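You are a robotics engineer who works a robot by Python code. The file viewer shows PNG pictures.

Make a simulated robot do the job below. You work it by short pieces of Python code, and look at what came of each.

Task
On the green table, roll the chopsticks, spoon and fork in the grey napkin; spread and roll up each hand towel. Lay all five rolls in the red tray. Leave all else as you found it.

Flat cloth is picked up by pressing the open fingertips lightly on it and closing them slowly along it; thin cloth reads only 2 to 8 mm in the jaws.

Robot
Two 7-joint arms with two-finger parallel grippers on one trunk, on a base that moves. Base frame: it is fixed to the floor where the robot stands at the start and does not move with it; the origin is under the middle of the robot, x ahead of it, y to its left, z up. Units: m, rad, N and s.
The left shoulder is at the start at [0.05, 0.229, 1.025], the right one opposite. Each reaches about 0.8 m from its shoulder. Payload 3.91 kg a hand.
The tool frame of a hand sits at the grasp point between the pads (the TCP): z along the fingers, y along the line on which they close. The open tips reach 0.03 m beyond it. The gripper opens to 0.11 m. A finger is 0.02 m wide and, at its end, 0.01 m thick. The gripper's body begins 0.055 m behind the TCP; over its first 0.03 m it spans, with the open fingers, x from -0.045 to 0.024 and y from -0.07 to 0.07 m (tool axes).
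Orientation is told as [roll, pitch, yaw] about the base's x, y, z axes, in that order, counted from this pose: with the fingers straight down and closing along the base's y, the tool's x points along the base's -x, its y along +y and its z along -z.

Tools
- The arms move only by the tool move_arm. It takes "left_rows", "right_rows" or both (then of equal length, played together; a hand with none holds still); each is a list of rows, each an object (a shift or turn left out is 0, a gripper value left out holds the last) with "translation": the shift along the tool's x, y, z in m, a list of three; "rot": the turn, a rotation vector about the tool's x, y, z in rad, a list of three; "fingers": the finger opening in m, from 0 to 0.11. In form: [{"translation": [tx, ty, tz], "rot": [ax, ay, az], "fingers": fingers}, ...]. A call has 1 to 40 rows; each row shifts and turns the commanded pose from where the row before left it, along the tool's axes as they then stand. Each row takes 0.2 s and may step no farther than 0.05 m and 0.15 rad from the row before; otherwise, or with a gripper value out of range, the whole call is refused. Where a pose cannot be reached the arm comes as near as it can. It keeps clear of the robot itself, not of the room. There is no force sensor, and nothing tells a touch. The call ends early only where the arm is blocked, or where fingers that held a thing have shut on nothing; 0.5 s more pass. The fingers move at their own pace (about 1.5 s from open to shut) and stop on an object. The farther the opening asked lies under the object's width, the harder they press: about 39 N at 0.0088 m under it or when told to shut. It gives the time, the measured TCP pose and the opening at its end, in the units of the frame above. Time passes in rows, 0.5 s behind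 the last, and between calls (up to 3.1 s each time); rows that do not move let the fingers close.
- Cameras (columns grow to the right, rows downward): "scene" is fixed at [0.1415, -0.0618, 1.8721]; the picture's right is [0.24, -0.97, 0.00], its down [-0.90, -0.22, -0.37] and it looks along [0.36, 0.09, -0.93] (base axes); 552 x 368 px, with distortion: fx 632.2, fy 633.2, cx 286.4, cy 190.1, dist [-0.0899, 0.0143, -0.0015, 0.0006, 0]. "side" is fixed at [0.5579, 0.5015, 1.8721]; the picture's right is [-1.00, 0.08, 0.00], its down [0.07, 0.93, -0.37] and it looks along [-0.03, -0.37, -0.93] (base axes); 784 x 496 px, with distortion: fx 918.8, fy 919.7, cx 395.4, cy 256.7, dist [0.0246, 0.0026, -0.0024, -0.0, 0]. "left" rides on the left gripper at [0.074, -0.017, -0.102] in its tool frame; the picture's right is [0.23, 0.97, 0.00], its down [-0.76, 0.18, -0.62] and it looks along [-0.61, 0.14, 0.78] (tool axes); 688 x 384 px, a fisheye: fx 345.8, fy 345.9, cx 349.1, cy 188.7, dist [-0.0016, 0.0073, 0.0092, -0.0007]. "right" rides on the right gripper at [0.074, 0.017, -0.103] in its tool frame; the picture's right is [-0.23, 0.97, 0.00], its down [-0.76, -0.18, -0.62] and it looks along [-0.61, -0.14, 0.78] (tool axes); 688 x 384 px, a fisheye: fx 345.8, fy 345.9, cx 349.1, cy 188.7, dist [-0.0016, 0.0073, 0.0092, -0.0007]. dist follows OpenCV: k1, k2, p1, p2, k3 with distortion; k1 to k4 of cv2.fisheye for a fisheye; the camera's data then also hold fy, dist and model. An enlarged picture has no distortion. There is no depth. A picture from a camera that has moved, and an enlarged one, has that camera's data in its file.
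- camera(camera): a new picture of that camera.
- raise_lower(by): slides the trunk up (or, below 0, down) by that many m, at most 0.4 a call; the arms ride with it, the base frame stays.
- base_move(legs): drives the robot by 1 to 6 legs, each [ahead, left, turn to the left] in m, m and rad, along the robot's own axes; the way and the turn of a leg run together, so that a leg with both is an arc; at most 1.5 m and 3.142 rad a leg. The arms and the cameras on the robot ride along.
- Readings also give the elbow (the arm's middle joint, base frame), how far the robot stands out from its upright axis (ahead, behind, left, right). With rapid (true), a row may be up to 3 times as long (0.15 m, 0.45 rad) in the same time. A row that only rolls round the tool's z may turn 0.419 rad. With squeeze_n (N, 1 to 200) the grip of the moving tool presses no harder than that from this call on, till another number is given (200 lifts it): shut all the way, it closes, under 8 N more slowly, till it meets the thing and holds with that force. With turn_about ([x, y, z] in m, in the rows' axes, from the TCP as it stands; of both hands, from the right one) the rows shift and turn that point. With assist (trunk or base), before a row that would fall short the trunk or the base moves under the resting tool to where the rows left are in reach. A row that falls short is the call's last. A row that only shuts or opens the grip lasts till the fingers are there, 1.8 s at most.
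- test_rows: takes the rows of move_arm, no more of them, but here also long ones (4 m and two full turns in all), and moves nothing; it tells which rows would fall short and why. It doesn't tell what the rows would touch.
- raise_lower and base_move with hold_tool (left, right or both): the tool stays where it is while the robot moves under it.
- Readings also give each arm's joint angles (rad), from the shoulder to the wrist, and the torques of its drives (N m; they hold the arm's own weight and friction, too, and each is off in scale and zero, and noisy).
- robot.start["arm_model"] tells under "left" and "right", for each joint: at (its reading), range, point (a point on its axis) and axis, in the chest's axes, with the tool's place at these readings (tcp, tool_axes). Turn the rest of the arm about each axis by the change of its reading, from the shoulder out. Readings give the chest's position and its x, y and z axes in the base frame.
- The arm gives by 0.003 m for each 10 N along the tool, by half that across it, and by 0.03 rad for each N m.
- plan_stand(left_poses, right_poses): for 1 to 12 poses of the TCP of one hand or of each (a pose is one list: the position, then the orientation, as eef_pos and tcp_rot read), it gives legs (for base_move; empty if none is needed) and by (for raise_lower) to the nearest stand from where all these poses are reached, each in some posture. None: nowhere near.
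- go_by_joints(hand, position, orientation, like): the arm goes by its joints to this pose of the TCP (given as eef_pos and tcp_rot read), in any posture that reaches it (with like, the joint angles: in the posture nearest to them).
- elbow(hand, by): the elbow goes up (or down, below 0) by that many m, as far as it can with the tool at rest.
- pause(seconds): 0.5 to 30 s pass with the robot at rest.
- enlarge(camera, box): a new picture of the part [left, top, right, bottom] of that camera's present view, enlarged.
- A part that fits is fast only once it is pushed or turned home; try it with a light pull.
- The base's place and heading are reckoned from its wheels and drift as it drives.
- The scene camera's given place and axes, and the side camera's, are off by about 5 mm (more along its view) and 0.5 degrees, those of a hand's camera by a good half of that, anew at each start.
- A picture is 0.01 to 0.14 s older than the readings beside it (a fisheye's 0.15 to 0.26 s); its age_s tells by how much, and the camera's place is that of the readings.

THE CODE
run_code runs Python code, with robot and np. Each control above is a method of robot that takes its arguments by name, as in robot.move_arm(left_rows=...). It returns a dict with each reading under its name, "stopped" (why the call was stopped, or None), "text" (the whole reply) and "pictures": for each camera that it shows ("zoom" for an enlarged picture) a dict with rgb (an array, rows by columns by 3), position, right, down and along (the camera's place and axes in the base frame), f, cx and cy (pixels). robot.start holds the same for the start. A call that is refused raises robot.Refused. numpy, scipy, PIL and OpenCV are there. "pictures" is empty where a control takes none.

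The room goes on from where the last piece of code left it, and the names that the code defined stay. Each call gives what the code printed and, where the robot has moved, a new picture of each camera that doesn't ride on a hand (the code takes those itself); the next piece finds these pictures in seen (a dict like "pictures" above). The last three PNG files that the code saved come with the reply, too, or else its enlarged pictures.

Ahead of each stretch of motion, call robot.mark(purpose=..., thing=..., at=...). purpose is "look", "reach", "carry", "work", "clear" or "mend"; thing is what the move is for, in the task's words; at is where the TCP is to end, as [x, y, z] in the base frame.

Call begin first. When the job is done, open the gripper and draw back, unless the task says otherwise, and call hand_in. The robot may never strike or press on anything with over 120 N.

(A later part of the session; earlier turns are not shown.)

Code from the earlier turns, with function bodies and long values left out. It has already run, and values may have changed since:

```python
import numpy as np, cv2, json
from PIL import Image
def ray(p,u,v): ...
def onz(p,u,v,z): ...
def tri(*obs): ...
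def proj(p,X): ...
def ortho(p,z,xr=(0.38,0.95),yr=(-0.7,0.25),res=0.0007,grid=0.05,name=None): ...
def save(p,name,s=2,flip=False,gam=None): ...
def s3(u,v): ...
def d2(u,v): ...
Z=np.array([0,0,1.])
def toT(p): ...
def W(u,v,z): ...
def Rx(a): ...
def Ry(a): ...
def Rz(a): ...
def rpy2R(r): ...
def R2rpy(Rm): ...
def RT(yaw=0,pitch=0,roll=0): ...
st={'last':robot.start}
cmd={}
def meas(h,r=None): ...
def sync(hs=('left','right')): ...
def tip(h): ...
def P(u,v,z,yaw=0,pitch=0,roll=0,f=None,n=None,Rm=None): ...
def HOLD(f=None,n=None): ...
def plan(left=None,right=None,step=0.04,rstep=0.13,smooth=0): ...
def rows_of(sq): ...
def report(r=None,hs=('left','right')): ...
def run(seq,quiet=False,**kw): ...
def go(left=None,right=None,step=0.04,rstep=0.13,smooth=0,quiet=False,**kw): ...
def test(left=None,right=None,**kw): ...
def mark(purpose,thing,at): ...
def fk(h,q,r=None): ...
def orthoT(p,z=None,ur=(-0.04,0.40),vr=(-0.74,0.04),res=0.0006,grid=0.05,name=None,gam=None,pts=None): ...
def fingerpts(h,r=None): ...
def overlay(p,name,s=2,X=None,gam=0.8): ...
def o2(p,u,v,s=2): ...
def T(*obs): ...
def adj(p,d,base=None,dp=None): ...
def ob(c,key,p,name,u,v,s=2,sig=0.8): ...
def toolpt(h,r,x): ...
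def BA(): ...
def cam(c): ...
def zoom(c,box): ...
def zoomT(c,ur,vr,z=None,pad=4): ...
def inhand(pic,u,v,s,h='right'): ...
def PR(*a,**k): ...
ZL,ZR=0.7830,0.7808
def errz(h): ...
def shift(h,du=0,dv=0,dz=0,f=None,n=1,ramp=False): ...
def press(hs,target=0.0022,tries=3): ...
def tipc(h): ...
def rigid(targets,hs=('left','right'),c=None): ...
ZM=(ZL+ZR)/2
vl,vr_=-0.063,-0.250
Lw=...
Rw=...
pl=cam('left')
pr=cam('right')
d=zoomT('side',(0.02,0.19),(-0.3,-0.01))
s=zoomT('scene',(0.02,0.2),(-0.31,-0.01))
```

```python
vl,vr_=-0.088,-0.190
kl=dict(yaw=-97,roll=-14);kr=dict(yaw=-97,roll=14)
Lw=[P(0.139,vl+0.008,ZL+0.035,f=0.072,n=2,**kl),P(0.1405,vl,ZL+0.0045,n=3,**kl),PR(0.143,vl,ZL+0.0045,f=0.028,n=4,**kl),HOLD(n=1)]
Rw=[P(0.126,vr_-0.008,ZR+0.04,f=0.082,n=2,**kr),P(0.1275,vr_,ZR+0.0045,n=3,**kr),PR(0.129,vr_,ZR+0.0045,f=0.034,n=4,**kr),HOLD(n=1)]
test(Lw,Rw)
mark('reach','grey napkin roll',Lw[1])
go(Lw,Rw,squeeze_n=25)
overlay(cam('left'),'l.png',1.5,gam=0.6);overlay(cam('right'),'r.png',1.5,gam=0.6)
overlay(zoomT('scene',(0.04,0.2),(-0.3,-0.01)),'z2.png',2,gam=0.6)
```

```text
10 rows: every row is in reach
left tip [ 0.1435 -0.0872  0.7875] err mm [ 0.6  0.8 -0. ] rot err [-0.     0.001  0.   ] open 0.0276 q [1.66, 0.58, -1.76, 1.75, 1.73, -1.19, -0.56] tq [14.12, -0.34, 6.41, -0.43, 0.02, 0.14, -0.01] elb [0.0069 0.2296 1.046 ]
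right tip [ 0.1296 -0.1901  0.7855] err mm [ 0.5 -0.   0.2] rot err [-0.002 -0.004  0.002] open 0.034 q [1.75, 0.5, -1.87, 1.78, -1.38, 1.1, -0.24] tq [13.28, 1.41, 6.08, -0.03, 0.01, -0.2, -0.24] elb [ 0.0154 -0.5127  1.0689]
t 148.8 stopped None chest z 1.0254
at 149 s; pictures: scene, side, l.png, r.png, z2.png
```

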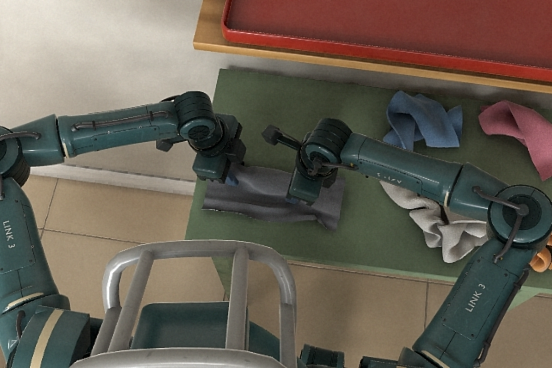

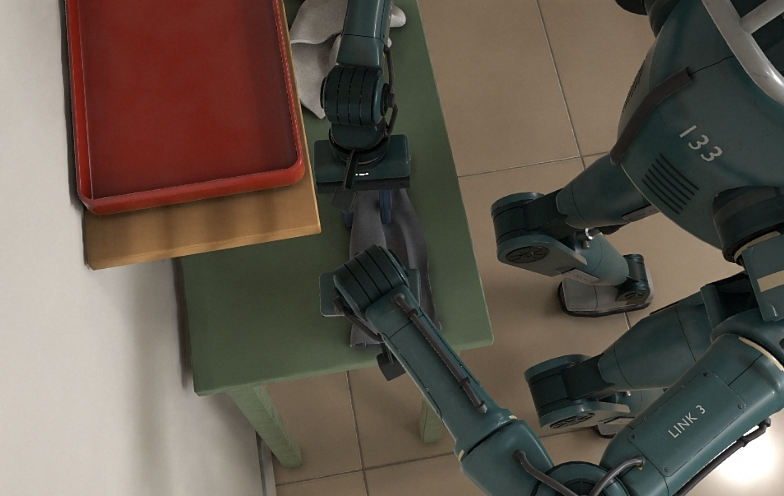

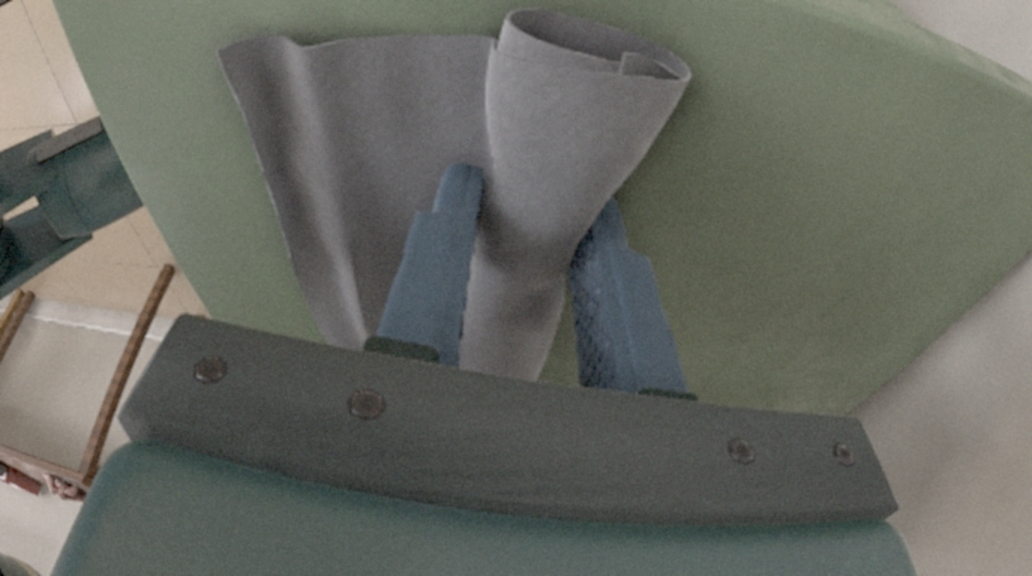

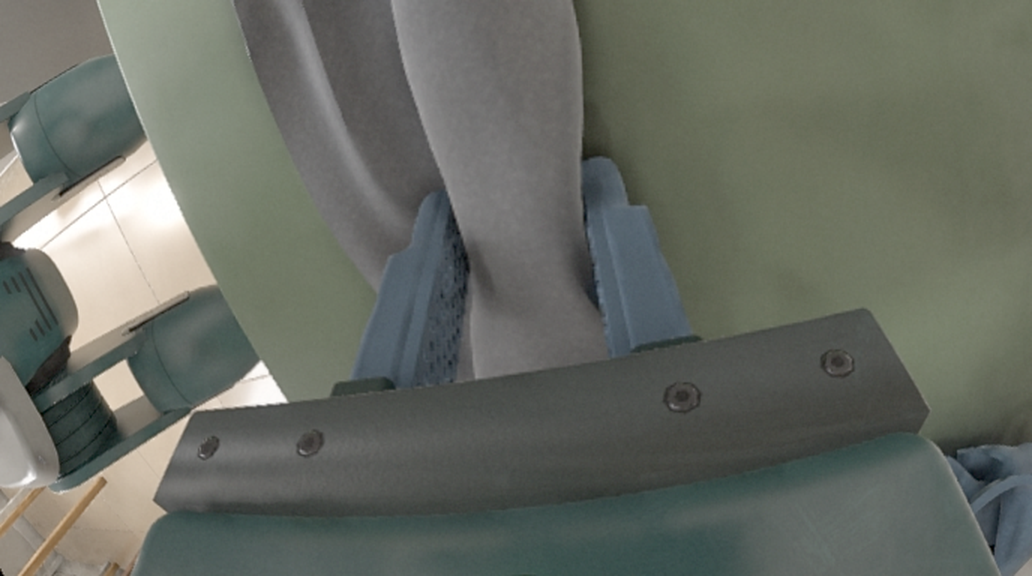

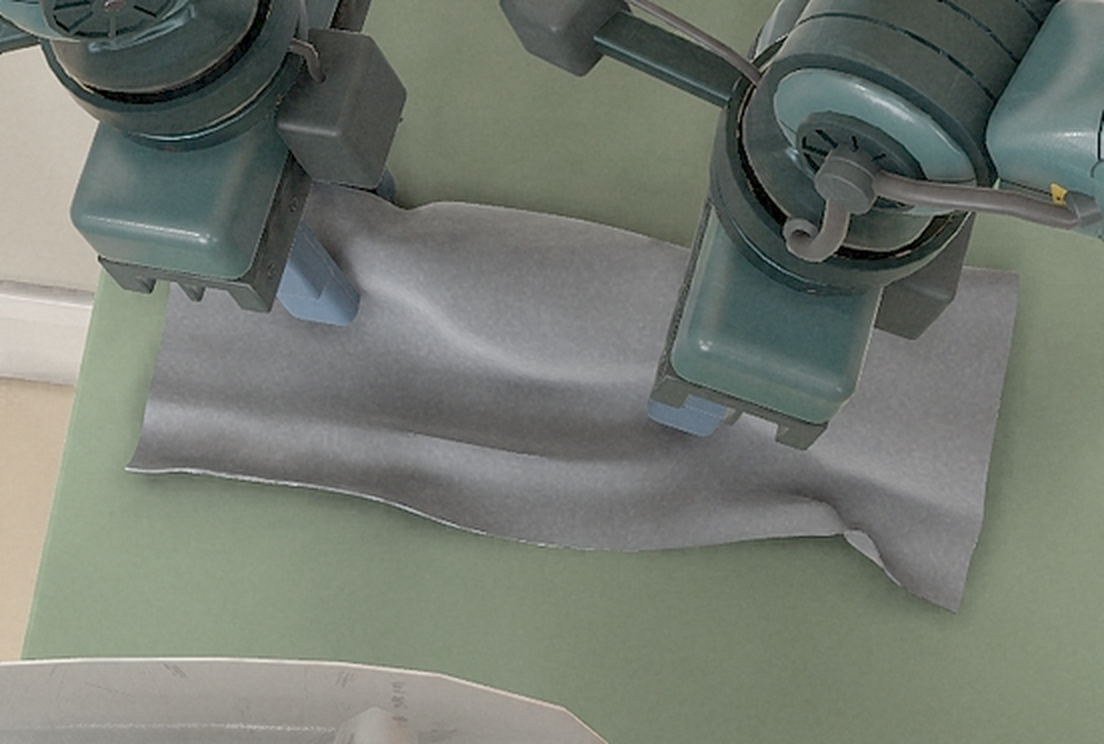

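```python
def padmarks(h,hs=(0.01,0.02,0.03,0.04)):
    p,Rm=meas(h); w=st['last'][h+'_opening']/2
    return np.array([p+Rm@np.array([x,s*w,0.03-t]) for s in (-1,1) for x in (-.01,0,.01) for t in (0,)+hs])
overlay(zoom('left',[280,70,440,270]),'l.png',1.3,padmarks('left'),gam=0.6);overlay(zoom('right',[270,70,430,270]),'r.png',1.3,padmarks('right'),gam=0.6)
overlay(zoomT('side',(0.08,0.19),(-0.23,-0.13)),'z1.png',1.3,padmarks('right'),gam=0.6)
```

```text
at 149 s; pictures: l.png, r.png, z1.png
```

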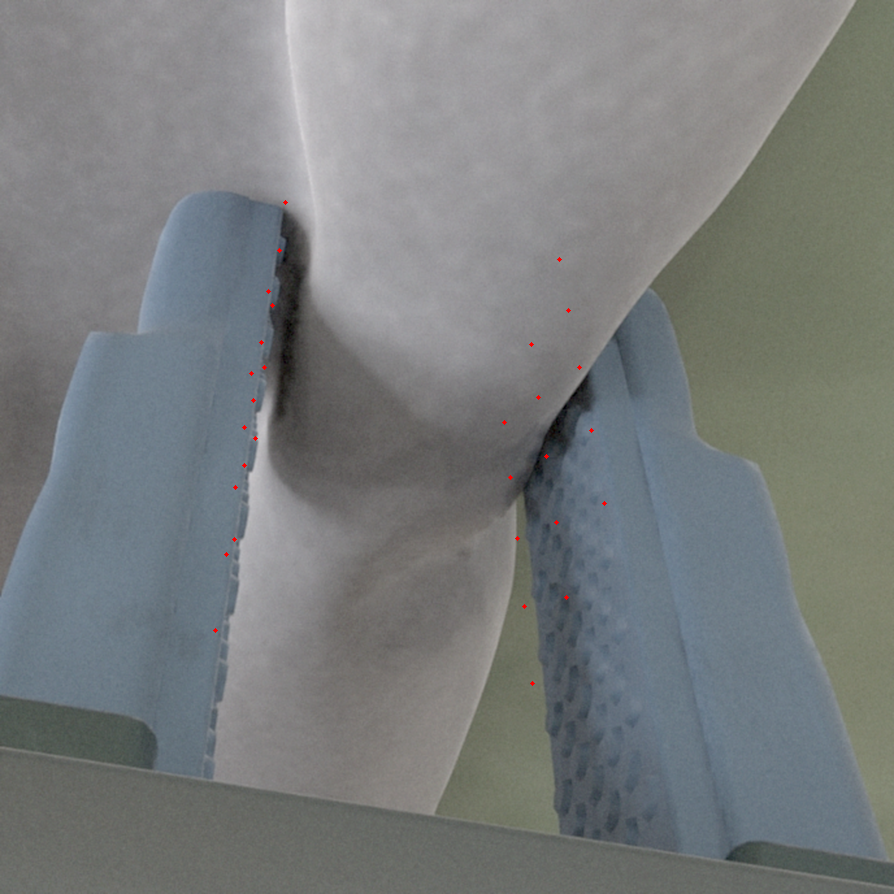

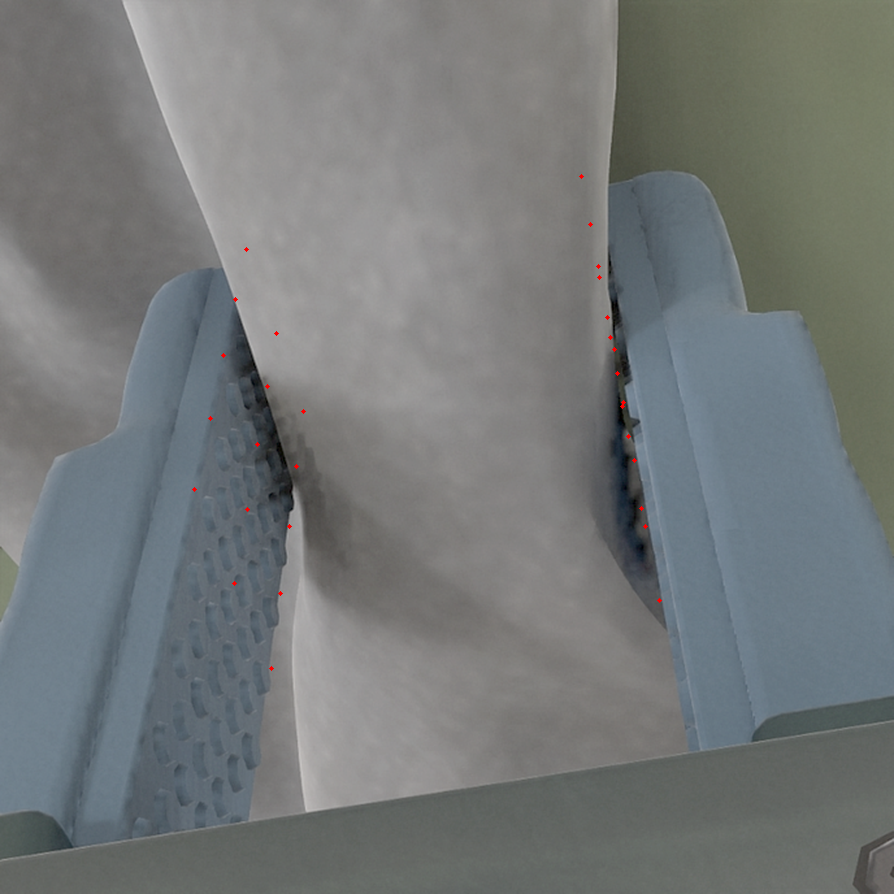

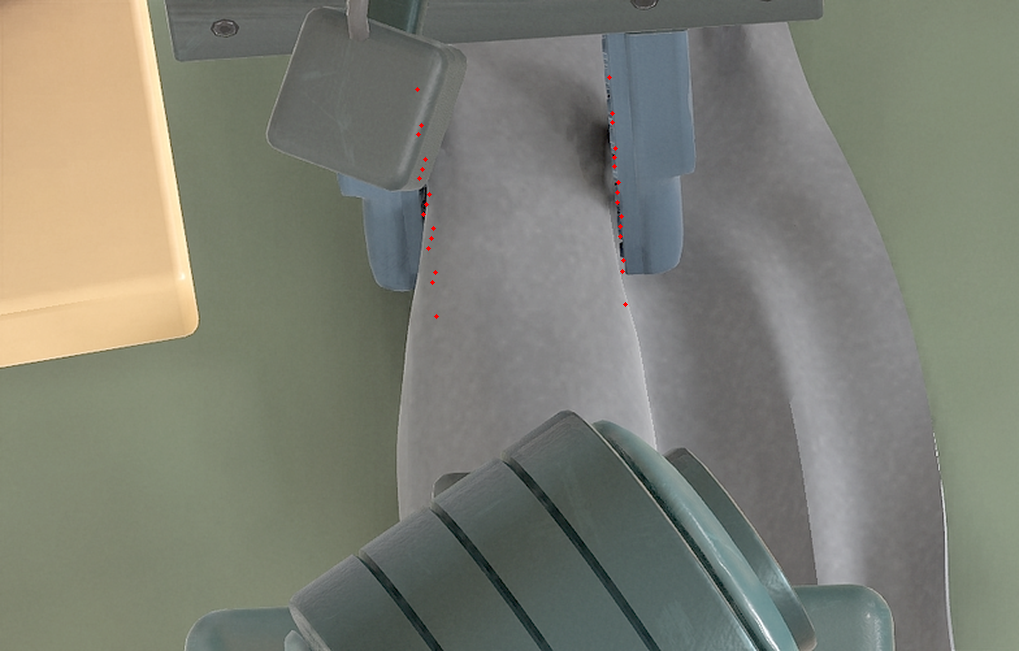

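```python
go([shift('left',dv=0.003,dz=0.011,n=2),HOLD(f=0,n=1),HOLD(n=2)],[shift('right',dv=-0.003,dz=0.014,n=2),HOLD(f=0,n=1),HOLD(n=2)],squeeze_n=30)
overlay(cam('left'),'l.png',1.5,gam=0.6);overlay(cam('right'),'r.png',1.5,gam=0.6)
overlay(zoomT('scene',(0.04,0.2),(-0.3,-0.01)),'z2.png',2,gam=0.6)
```

```text
left tip [ 0.1446 -0.0847  0.8018] err mm [1.3 0.4 3.3] rot err [-0.004 -0.009  0.003] open 0.0034 q [1.68, 0.59, -1.75, 1.76, 1.74, -1.21, -0.56] tq [11.81, -0.32, 4.75, 0.41, 0.27, -0.12, -0.01] elb [0.0042 0.2337 1.0519]
right tip [ 0.1292 -0.1935  0.7996] err mm [ 0.1 -0.4  0.3] rot err [-0.004 -0.004  0.008] open 0.0135 q [1.77, 0.51, -1.86, 1.78, -1.35, 1.13, -0.25] tq [14.23, 1.26, 5.98, -0.43, -0.19, -0.48, -0.13] elb [ 0.013  -0.5167  1.0752]
t 151.1 stopped None chest z 1.0254
at 151 s; pictures: scene, side, l.png, r.png, z2.png
```

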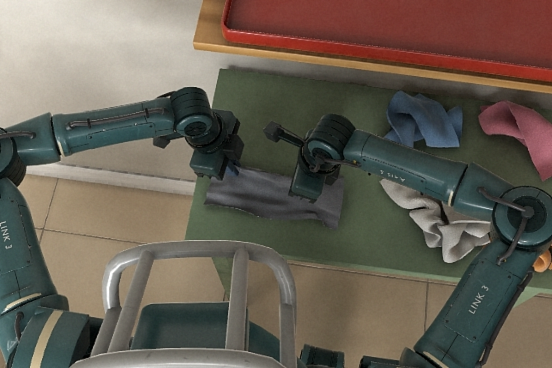

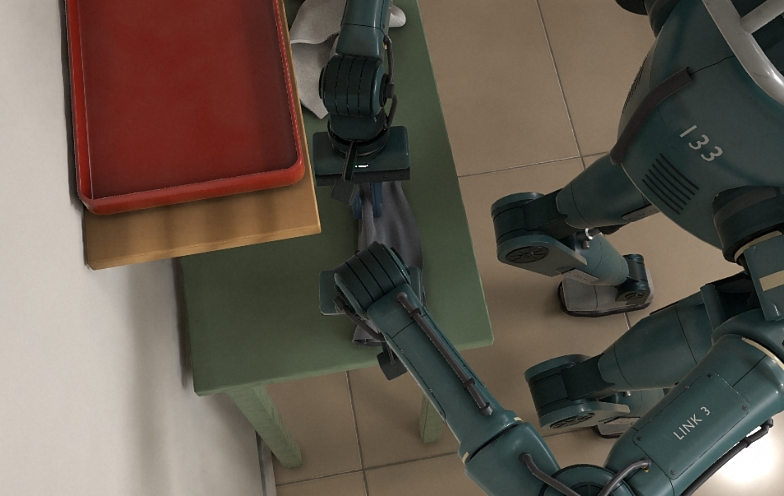

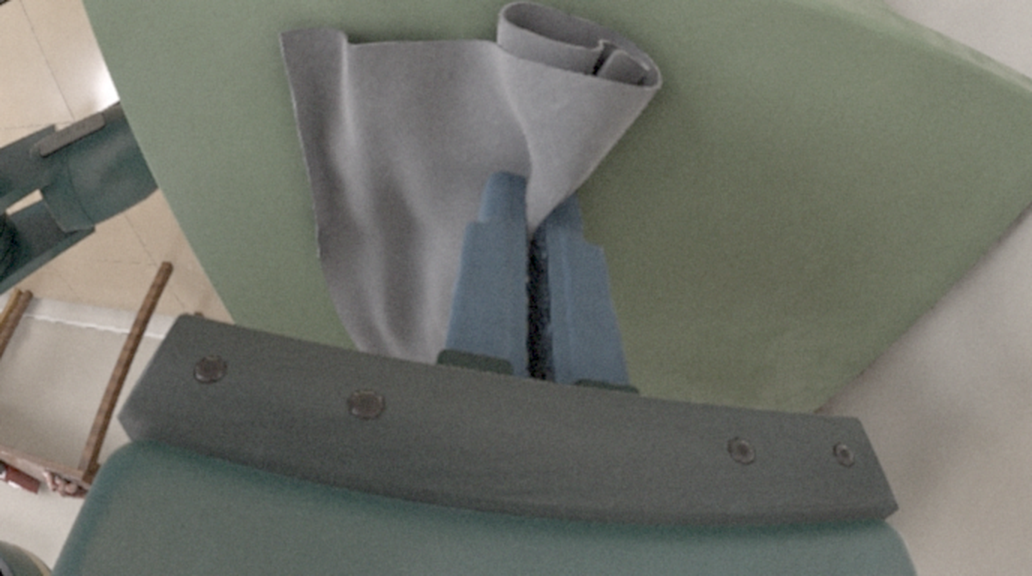

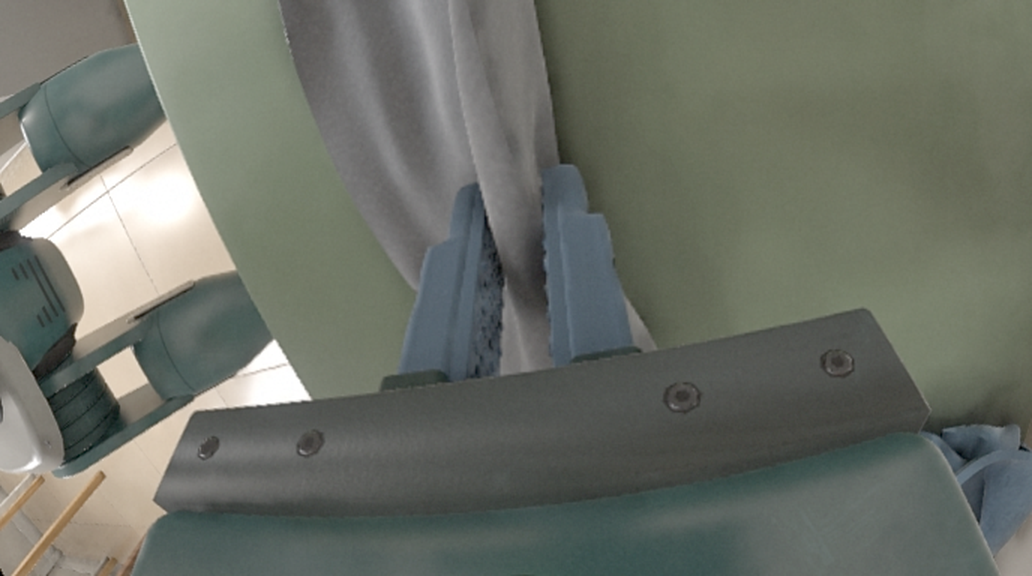

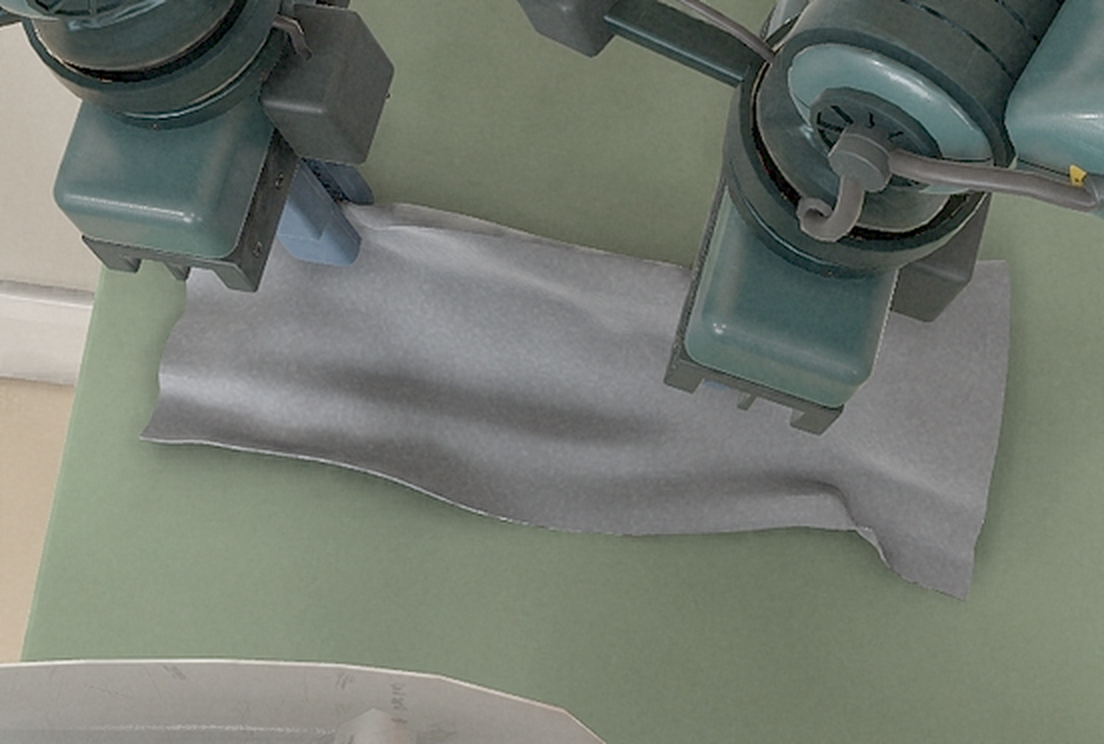

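```python
mark('work','grey napkin roll',cmd['left'][0]+0.06*Z)
go([shift('left',dz=0.018,n=4)],[shift('right',dz=0.018,n=4)])
o=st['last']
if o['left_opening']>0.002 and o['right_opening']>0.002:
    w=rigid([dict(u=0.145,z=ZM+0.08,pitch=-12,yaw=6,n=6)]); go(**w)
overlay(cam('left'),'l.png',1.5,gam=0.6);overlay(cam('right'),'r.png',1.5,gam=0.6)
overlay(zoomT('scene',(0.06,0.22),(-0.3,-0.01),z=0.83),'z2.png',2,gam=0.6)
```

```text
left tip [ 0.1437 -0.0844  0.817 ] err mm [0.5 0.7 0.5] rot err [-0.002 -0.004  0.001] open 0.0027 q [1.7, 0.6, -1.73, 1.76, 1.76, -1.24, -0.56] tq [13.93, -0.08, 6.67, -1.04, -0.04, 0.17, 0.0] elb [0.0032 0.2339 1.0582]
right tip [ 0.1303 -0.1934  0.8179] err mm [ 1.3 -0.4  0.6] rot err [-0.001 -0.     0.001] open 0.0029 q [1.81, 0.51, -1.85, 1.78, -1.31, 1.15, -0.26] tq [13.69, 1.47, 6.35, -0.09, 0.08, -0.02, -0.21] elb [ 0.0111 -0.5164  1.0871]
t 152.5 stopped None chest z 1.0255
left tip [ 0.1465 -0.0841  0.8621] err mm [0.2 0.4 0.3] rot err [-0.001  0.003  0.003] open 0.0027 q [1.83, 0.65, -1.73, 1.94, 1.61, -1.2, -0.31] tq [13.51, -0.09, 6.73, -1.61, -0.15, 0.18, -0.04] elb [-0.0114  0.2492  1.088 ]
right tip [ 0.1445 -0.1936  0.8627] err mm [ 1.  -0.2  0.7] rot err [-0.001  0.002 -0.003] open 0.0029 q [1.91, 0.54, -1.82, 1.87, -1.42, 1.14, -0.27] tq [13.19, 0.21, 6.41, -1.44, -0.15, -0.14, -0.27] elb [-6.0000e-04 -5.2430e-01  1.1121e+00]
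t 154.1 stopped None chest z 1.0254
at 155 s; pictures: scene, side, l.png, r.png, z2.png
```

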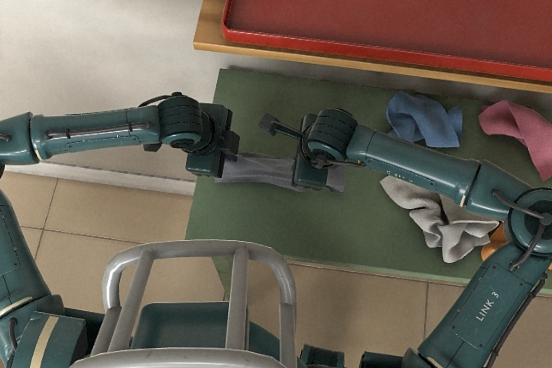

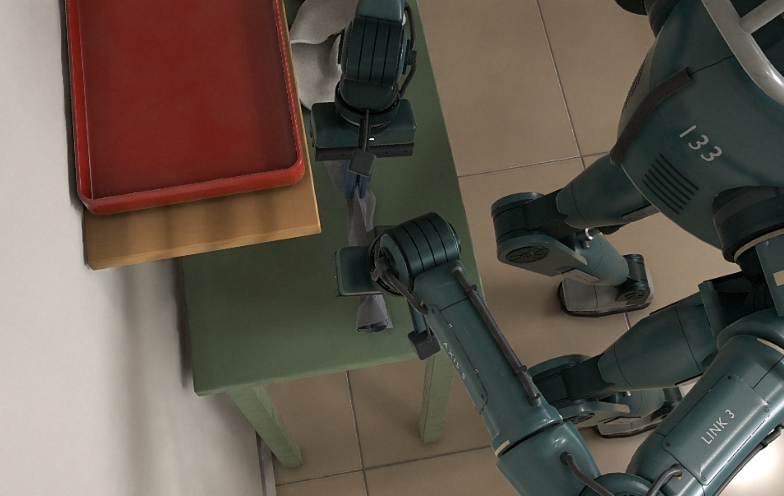

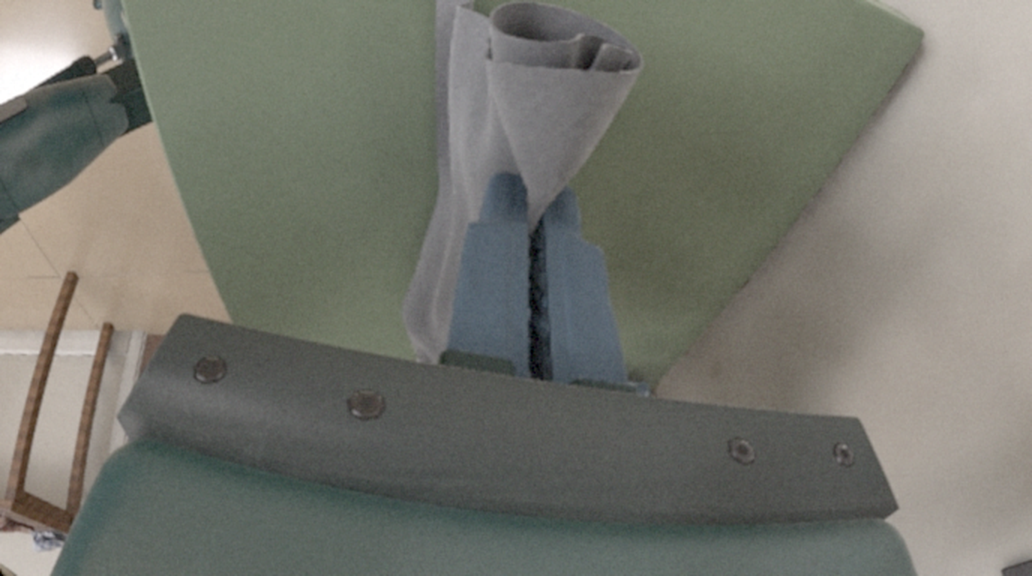

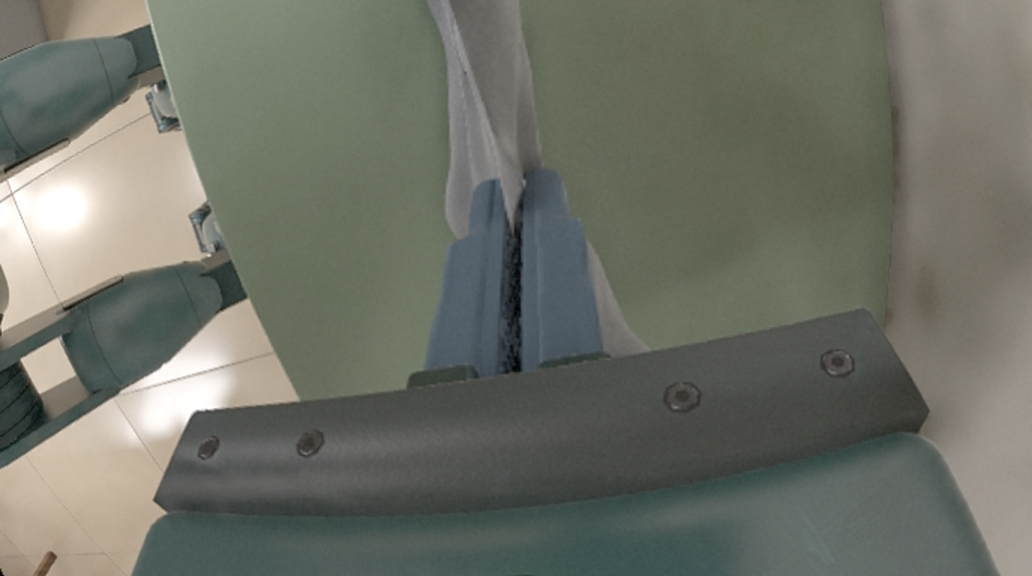

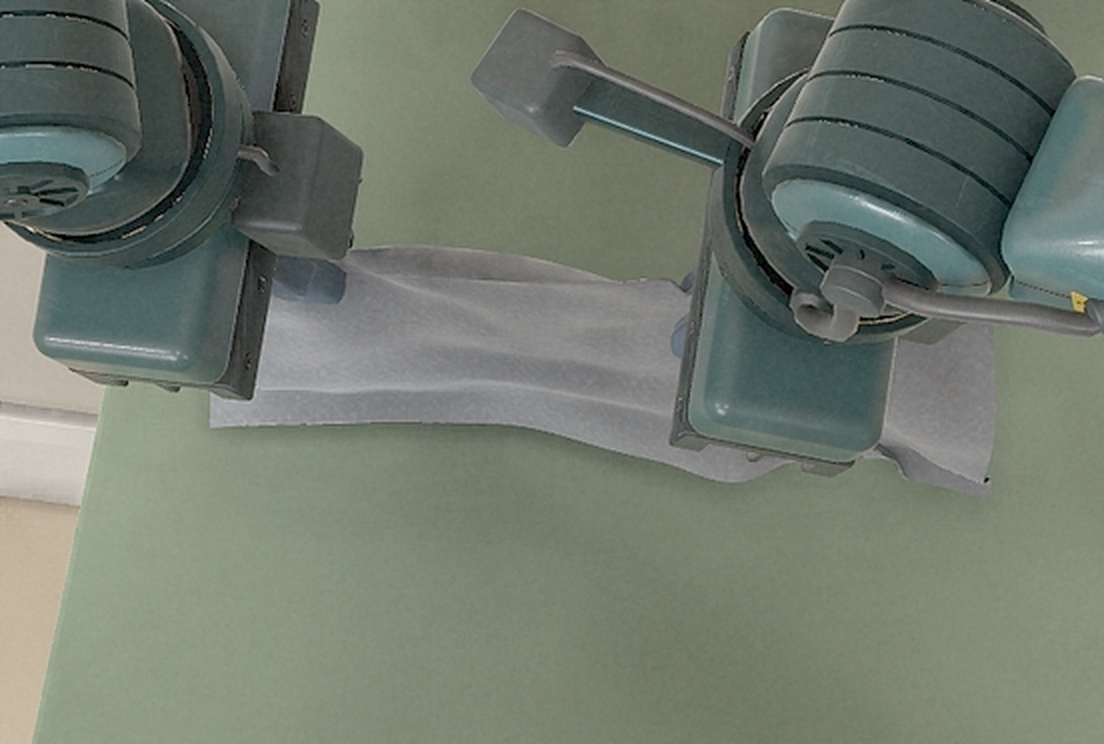

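```python
w=rigid([dict(u=0.125,z=ZM+0.06,pitch=0,n=2),dict(u=0.095,z=ZM+0.043,pitch=0,n=2),dict(u=0.062,z=ZM+0.031,pitch=0,n=2),dict(u=0.074,z=ZM+0.027,pitch=12,n=2),dict(u=0.09,z=ZM+0.02,pitch=26,n=2)])
test(**w)
go(**w)
overlay(cam('left'),'l.png',1.5,gam=0.6)
overlay(zoomT('side',(0.02,0.15),(-0.3,-0.01)),'z1.png',1.5,gam=0.6)
overlay(zoomT('scene',(0.02,0.15),(-0.3,-0.01)),'z2.png',2,gam=0.6)
```

```text
10 rows: every row is in reach
left tip [ 0.0909 -0.0843  0.8027] err mm [-0.3  0.4  1.5] rot err [-0.003 -0.004 -0.001] open 0.0027 q [1.67, 0.6, -1.74, 1.78, 1.92, -1.3, -0.45] tq [12.94, 0.34, 5.55, -0.41, -0.1, 0.04, 0.02] elb [0.0033 0.2359 1.0482]
right tip [ 0.0892 -0.1937  0.8048] err mm [ 0.4 -0.3  2.2] rot err [-0.     0.001  0.001] open 0.0029 q [1.72, 0.5, -1.82, 1.7, -1.1, 1.27, -0.43] tq [11.87, 0.25, 5.32, -0.24, -0.03, 0.01, -0.24] elb [ 0.0165 -0.5119  1.064 ]
t 160.7 stopped None chest z 1.0265
at 161 s; pictures: scene, side, l.png, z1.png, z2.png
```

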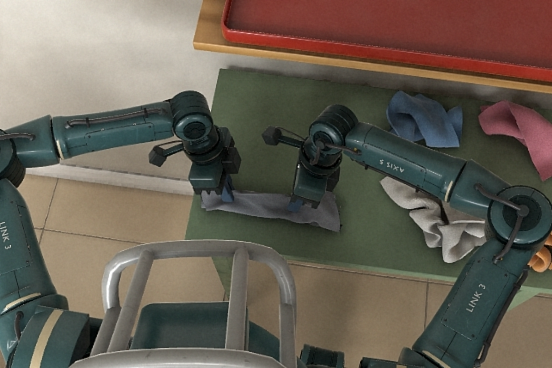

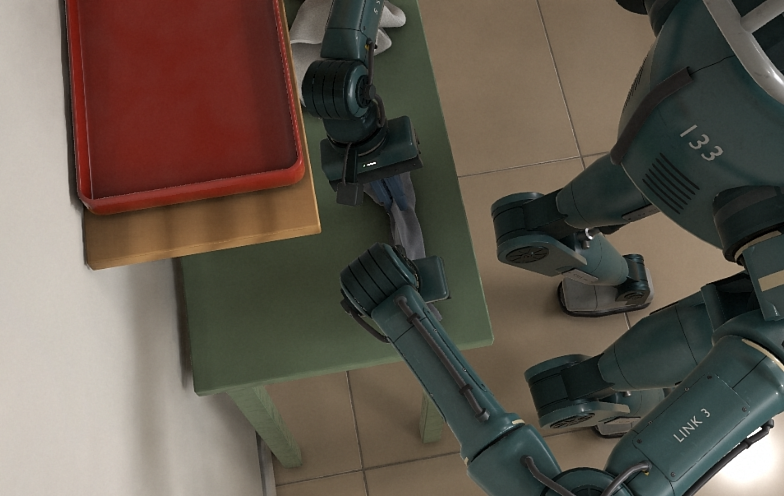

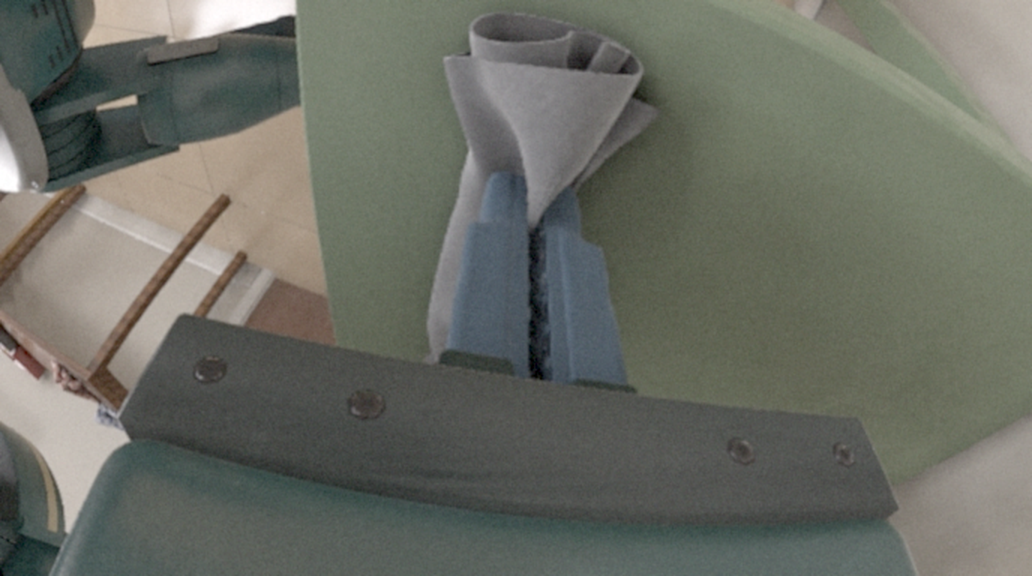

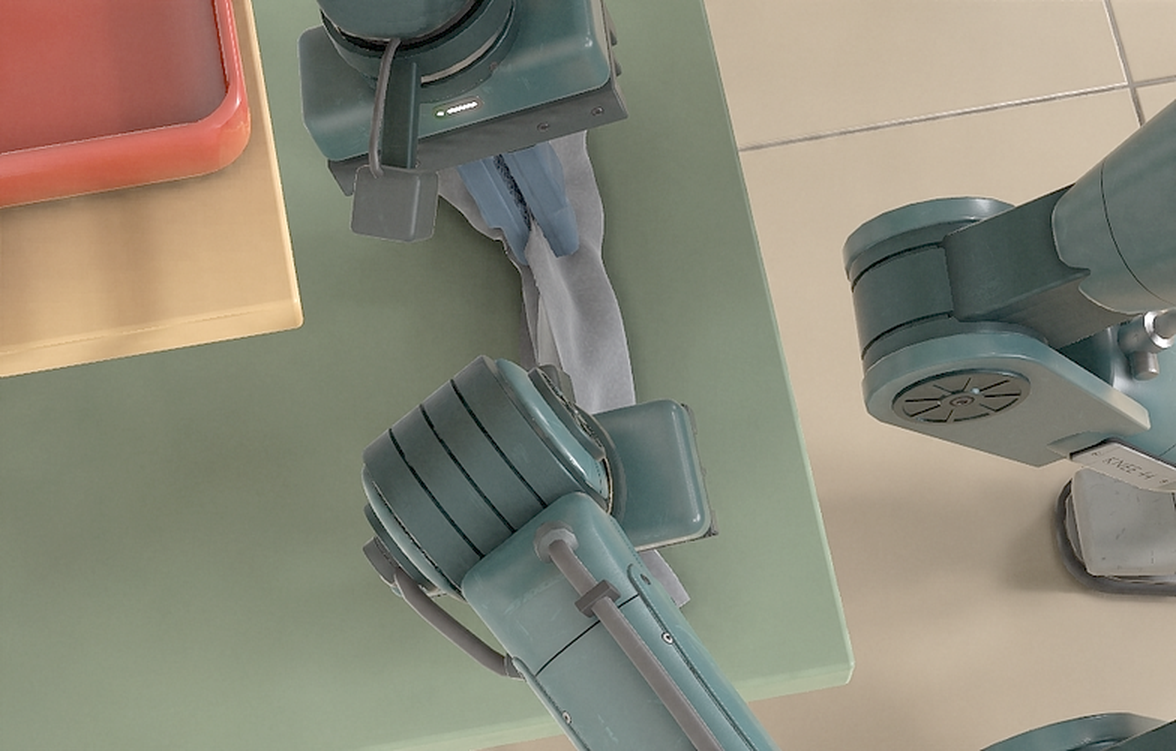

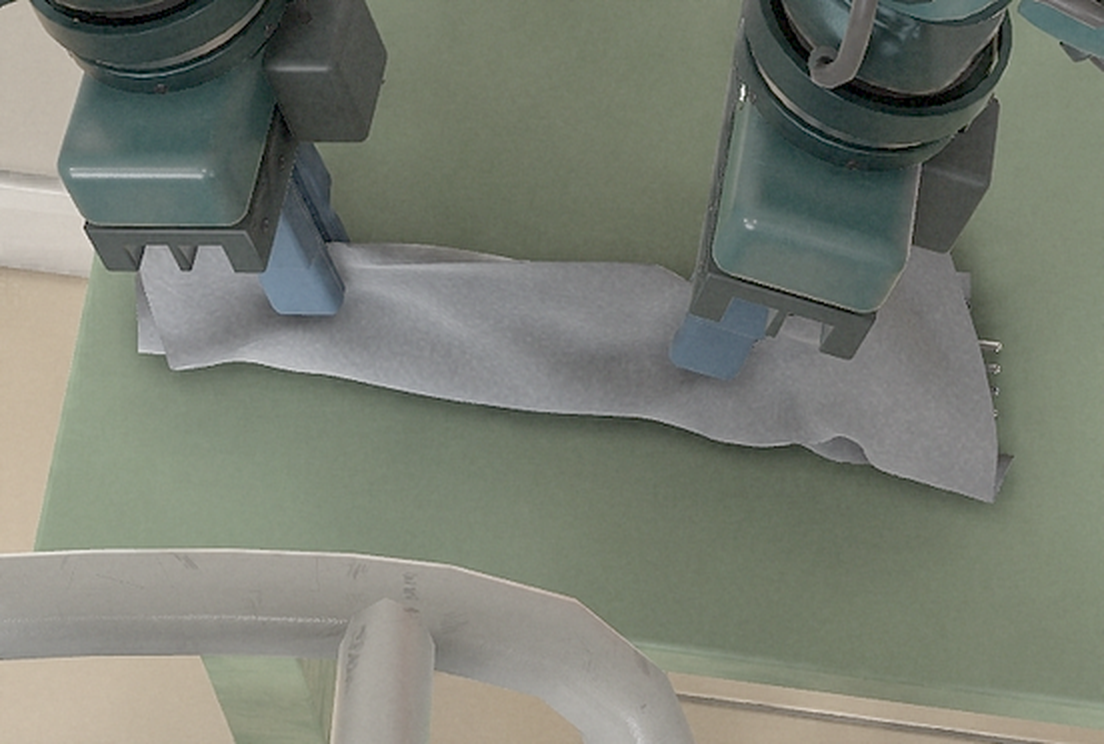

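```python
import inspect
report()
```

```text
left tip [ 0.0909 -0.0843  0.8027] err mm [-0.3  0.4  1.5] rot err [-0.003 -0.004 -0.001] open 0.0027 q [1.67, 0.6, -1.74, 1.78, 1.92, -1.3, -0.45] tq [12.94, 0.34, 5.55, -0.41, -0.1, 0.04, 0.02] elb [0.0033 0.2359 1.0482]
right tip [ 0.0892 -0.1937  0.8048] err mm [ 0.4 -0.3  2.2] rot err [-0.     0.001  0.001] open 0.0029 q [1.72, 0.5, -1.82, 1.7, -1.1, 1.27, -0.43] tq [11.87, 0.25, 5.32, -0.24, -0.03, 0.01, -0.24] elb [ 0.0165 -0.5119  1.064 ]
t 160.7 stopped None chest z 1.0265
at 161 s; pictures: none, as the robot has not moved
```

```python
ps=cam('side'); pc=cam('scene'); pl=cam('left'); pr=cam('right')
overlay(ps,'a.png',1.6); overlay(pc,'b.png',2.2)
im=np.vstack([pl['rgb'],pr['rgb']]); Image.fromarray(im).resize((1100,1228),Image.LANCZOS).save('c.png')
print([k for k in st['last'].keys()])
```

```text
['stopped', 'text', 't', 'left_eef_pos', 'left_tcp_rot', 'left_opening', 'left_joint angles', 'left_joint torques', 'left_elbow', 'right_eef_pos', 'right_tcp_rot', 'right_opening', 'right_joint angles', 'right_joint torques', 'right_elbow', "left joints allow a turn about the tool's z of", "right joints allow a turn about the tool's z of", 'trunk travel left (down, up)', 'robot x, y, heading', 'stands out', 'chest position', 'chest axes', 'pictures']
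at 161 s; pictures: a.png, b.png, c.png
```

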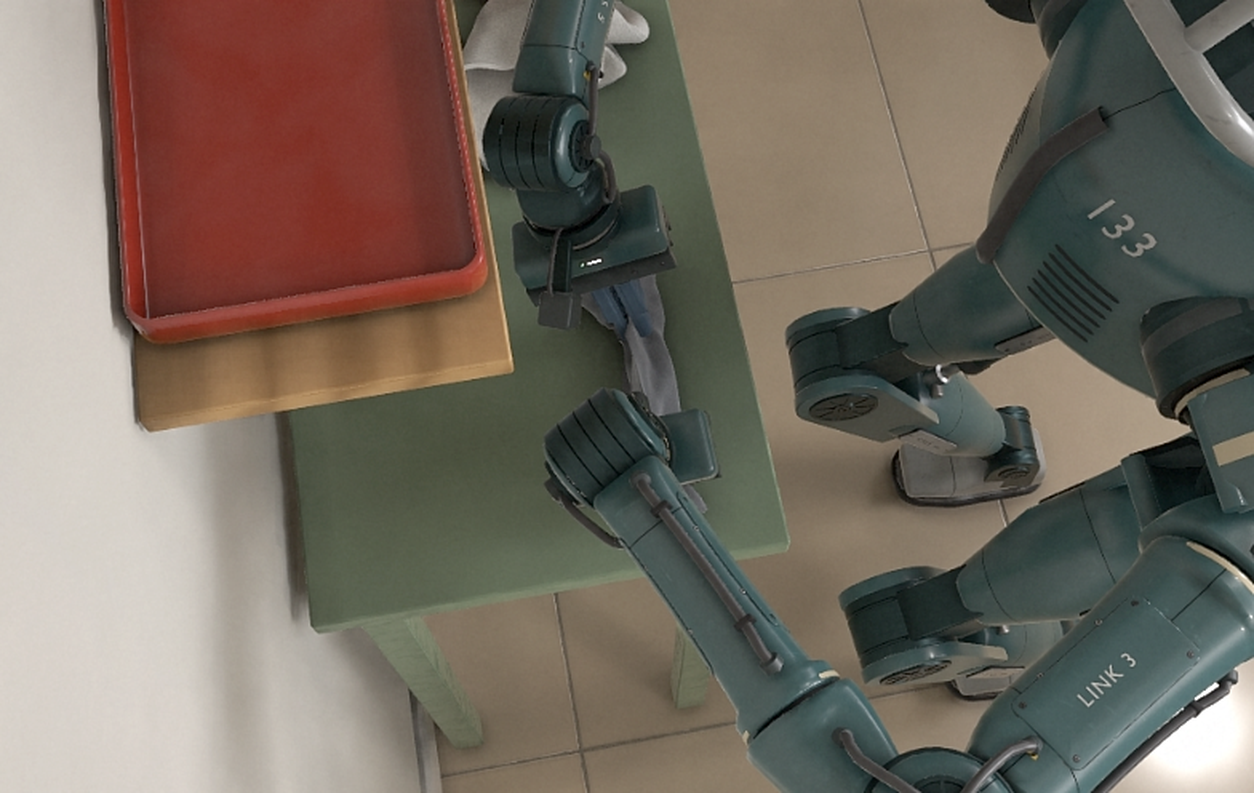

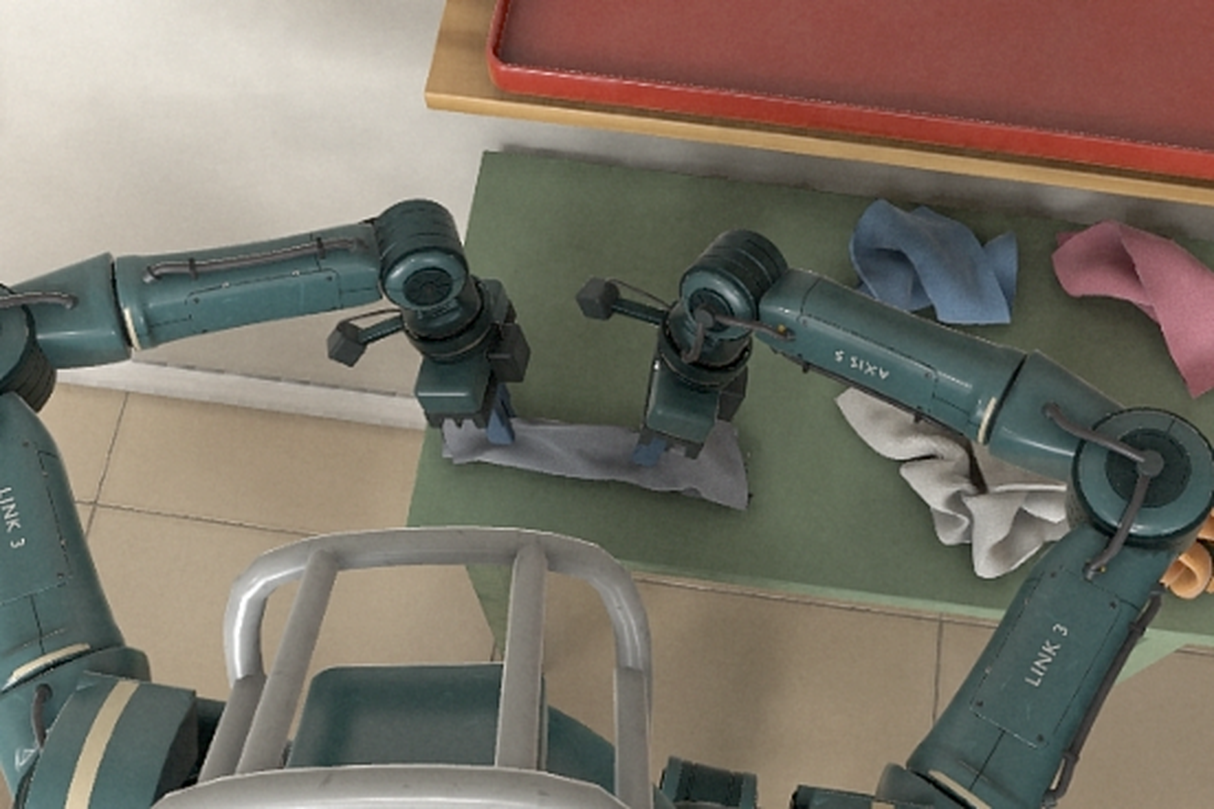

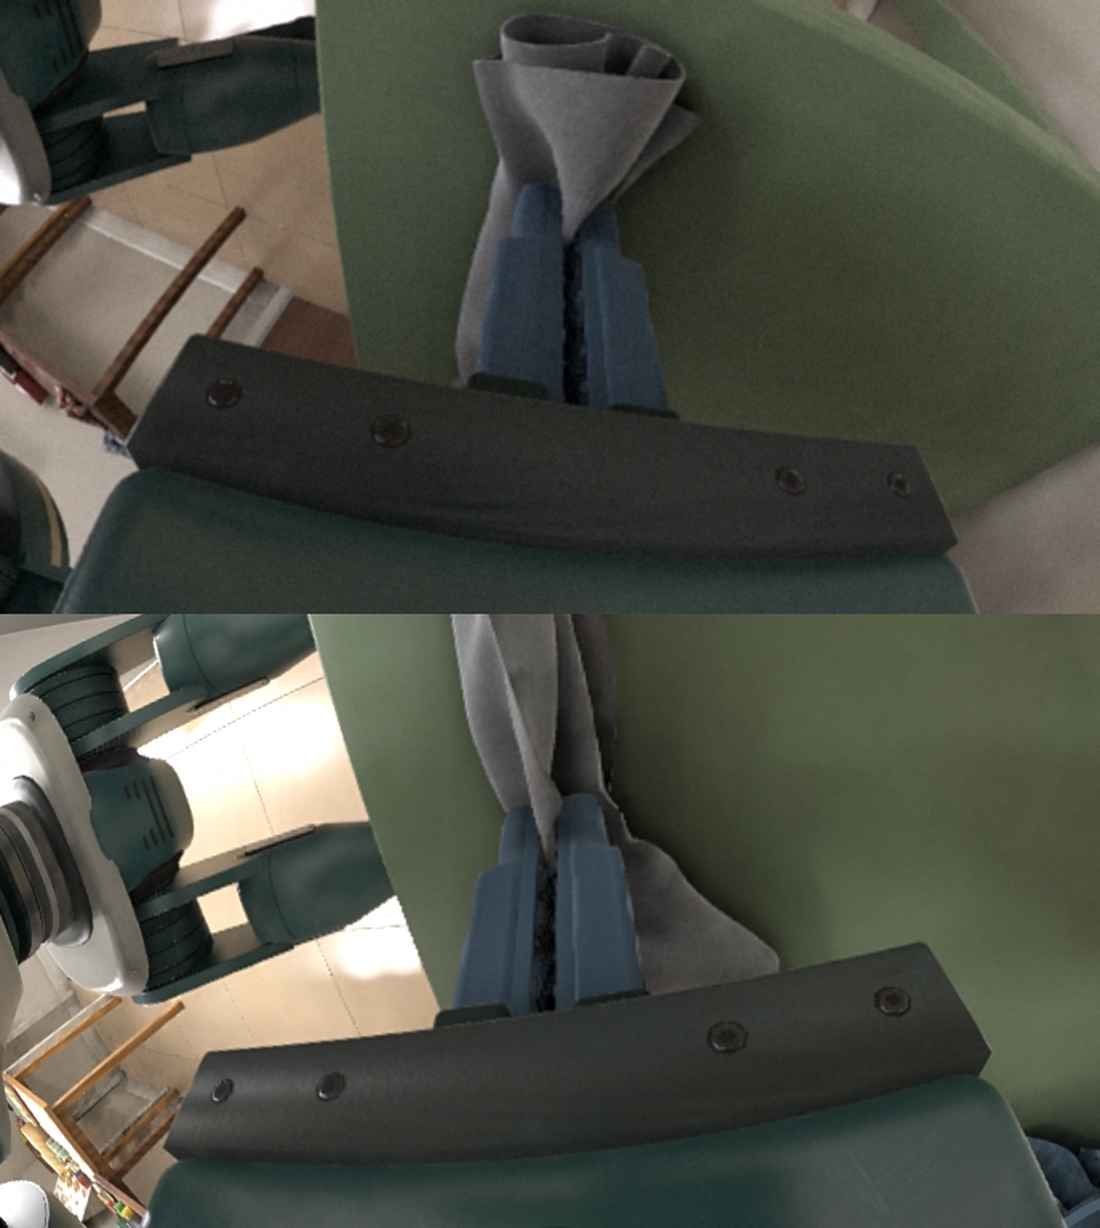

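```python
def pose(w):
    return [float(x) for x in w['p']]+[float(x) for x in R2rpy(w['R'])] if 'R2rpy' in globals() else None
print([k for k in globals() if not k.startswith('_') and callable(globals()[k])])
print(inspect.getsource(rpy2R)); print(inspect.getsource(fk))
r=st['last']; print(r['stands out'], r['robot x, y, heading'], r['chest position'], r['trunk travel left (down, up)'])
am=robot.start['arm_model']; print(am['right'])
```

```text
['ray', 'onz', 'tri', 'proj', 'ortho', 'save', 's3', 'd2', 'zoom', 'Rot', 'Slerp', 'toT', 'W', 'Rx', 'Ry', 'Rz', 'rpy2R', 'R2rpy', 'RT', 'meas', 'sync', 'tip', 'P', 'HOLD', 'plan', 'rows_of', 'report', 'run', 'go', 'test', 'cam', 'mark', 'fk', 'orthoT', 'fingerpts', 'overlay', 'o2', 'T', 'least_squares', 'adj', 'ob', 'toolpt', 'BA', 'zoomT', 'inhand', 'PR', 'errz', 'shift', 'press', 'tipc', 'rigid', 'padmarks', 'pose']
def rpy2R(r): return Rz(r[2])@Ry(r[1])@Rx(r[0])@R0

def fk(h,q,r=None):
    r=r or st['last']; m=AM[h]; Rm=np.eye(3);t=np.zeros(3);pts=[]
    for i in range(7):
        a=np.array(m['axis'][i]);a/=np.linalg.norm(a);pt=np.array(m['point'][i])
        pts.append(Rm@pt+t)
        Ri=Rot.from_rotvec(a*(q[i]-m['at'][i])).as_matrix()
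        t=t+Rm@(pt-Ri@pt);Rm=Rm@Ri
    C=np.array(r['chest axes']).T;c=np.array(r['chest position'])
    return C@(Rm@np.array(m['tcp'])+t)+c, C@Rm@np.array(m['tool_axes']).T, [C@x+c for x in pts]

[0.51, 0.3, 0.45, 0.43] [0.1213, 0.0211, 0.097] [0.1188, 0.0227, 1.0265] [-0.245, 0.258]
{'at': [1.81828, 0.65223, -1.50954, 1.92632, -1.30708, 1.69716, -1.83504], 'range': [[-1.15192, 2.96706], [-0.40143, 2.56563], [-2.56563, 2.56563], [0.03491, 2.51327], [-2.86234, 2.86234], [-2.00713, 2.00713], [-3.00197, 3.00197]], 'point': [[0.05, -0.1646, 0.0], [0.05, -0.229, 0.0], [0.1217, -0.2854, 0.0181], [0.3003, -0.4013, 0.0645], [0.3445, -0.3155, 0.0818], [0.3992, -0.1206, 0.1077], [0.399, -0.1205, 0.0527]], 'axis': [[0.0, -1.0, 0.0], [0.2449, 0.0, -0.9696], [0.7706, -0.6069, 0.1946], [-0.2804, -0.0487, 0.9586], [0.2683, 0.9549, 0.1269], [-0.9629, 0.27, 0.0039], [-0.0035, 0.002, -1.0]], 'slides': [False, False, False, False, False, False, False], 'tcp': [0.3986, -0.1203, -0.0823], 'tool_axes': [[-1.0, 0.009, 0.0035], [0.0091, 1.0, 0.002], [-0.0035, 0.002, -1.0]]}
at 161 s; pictures: none, as the robot has not moved
```

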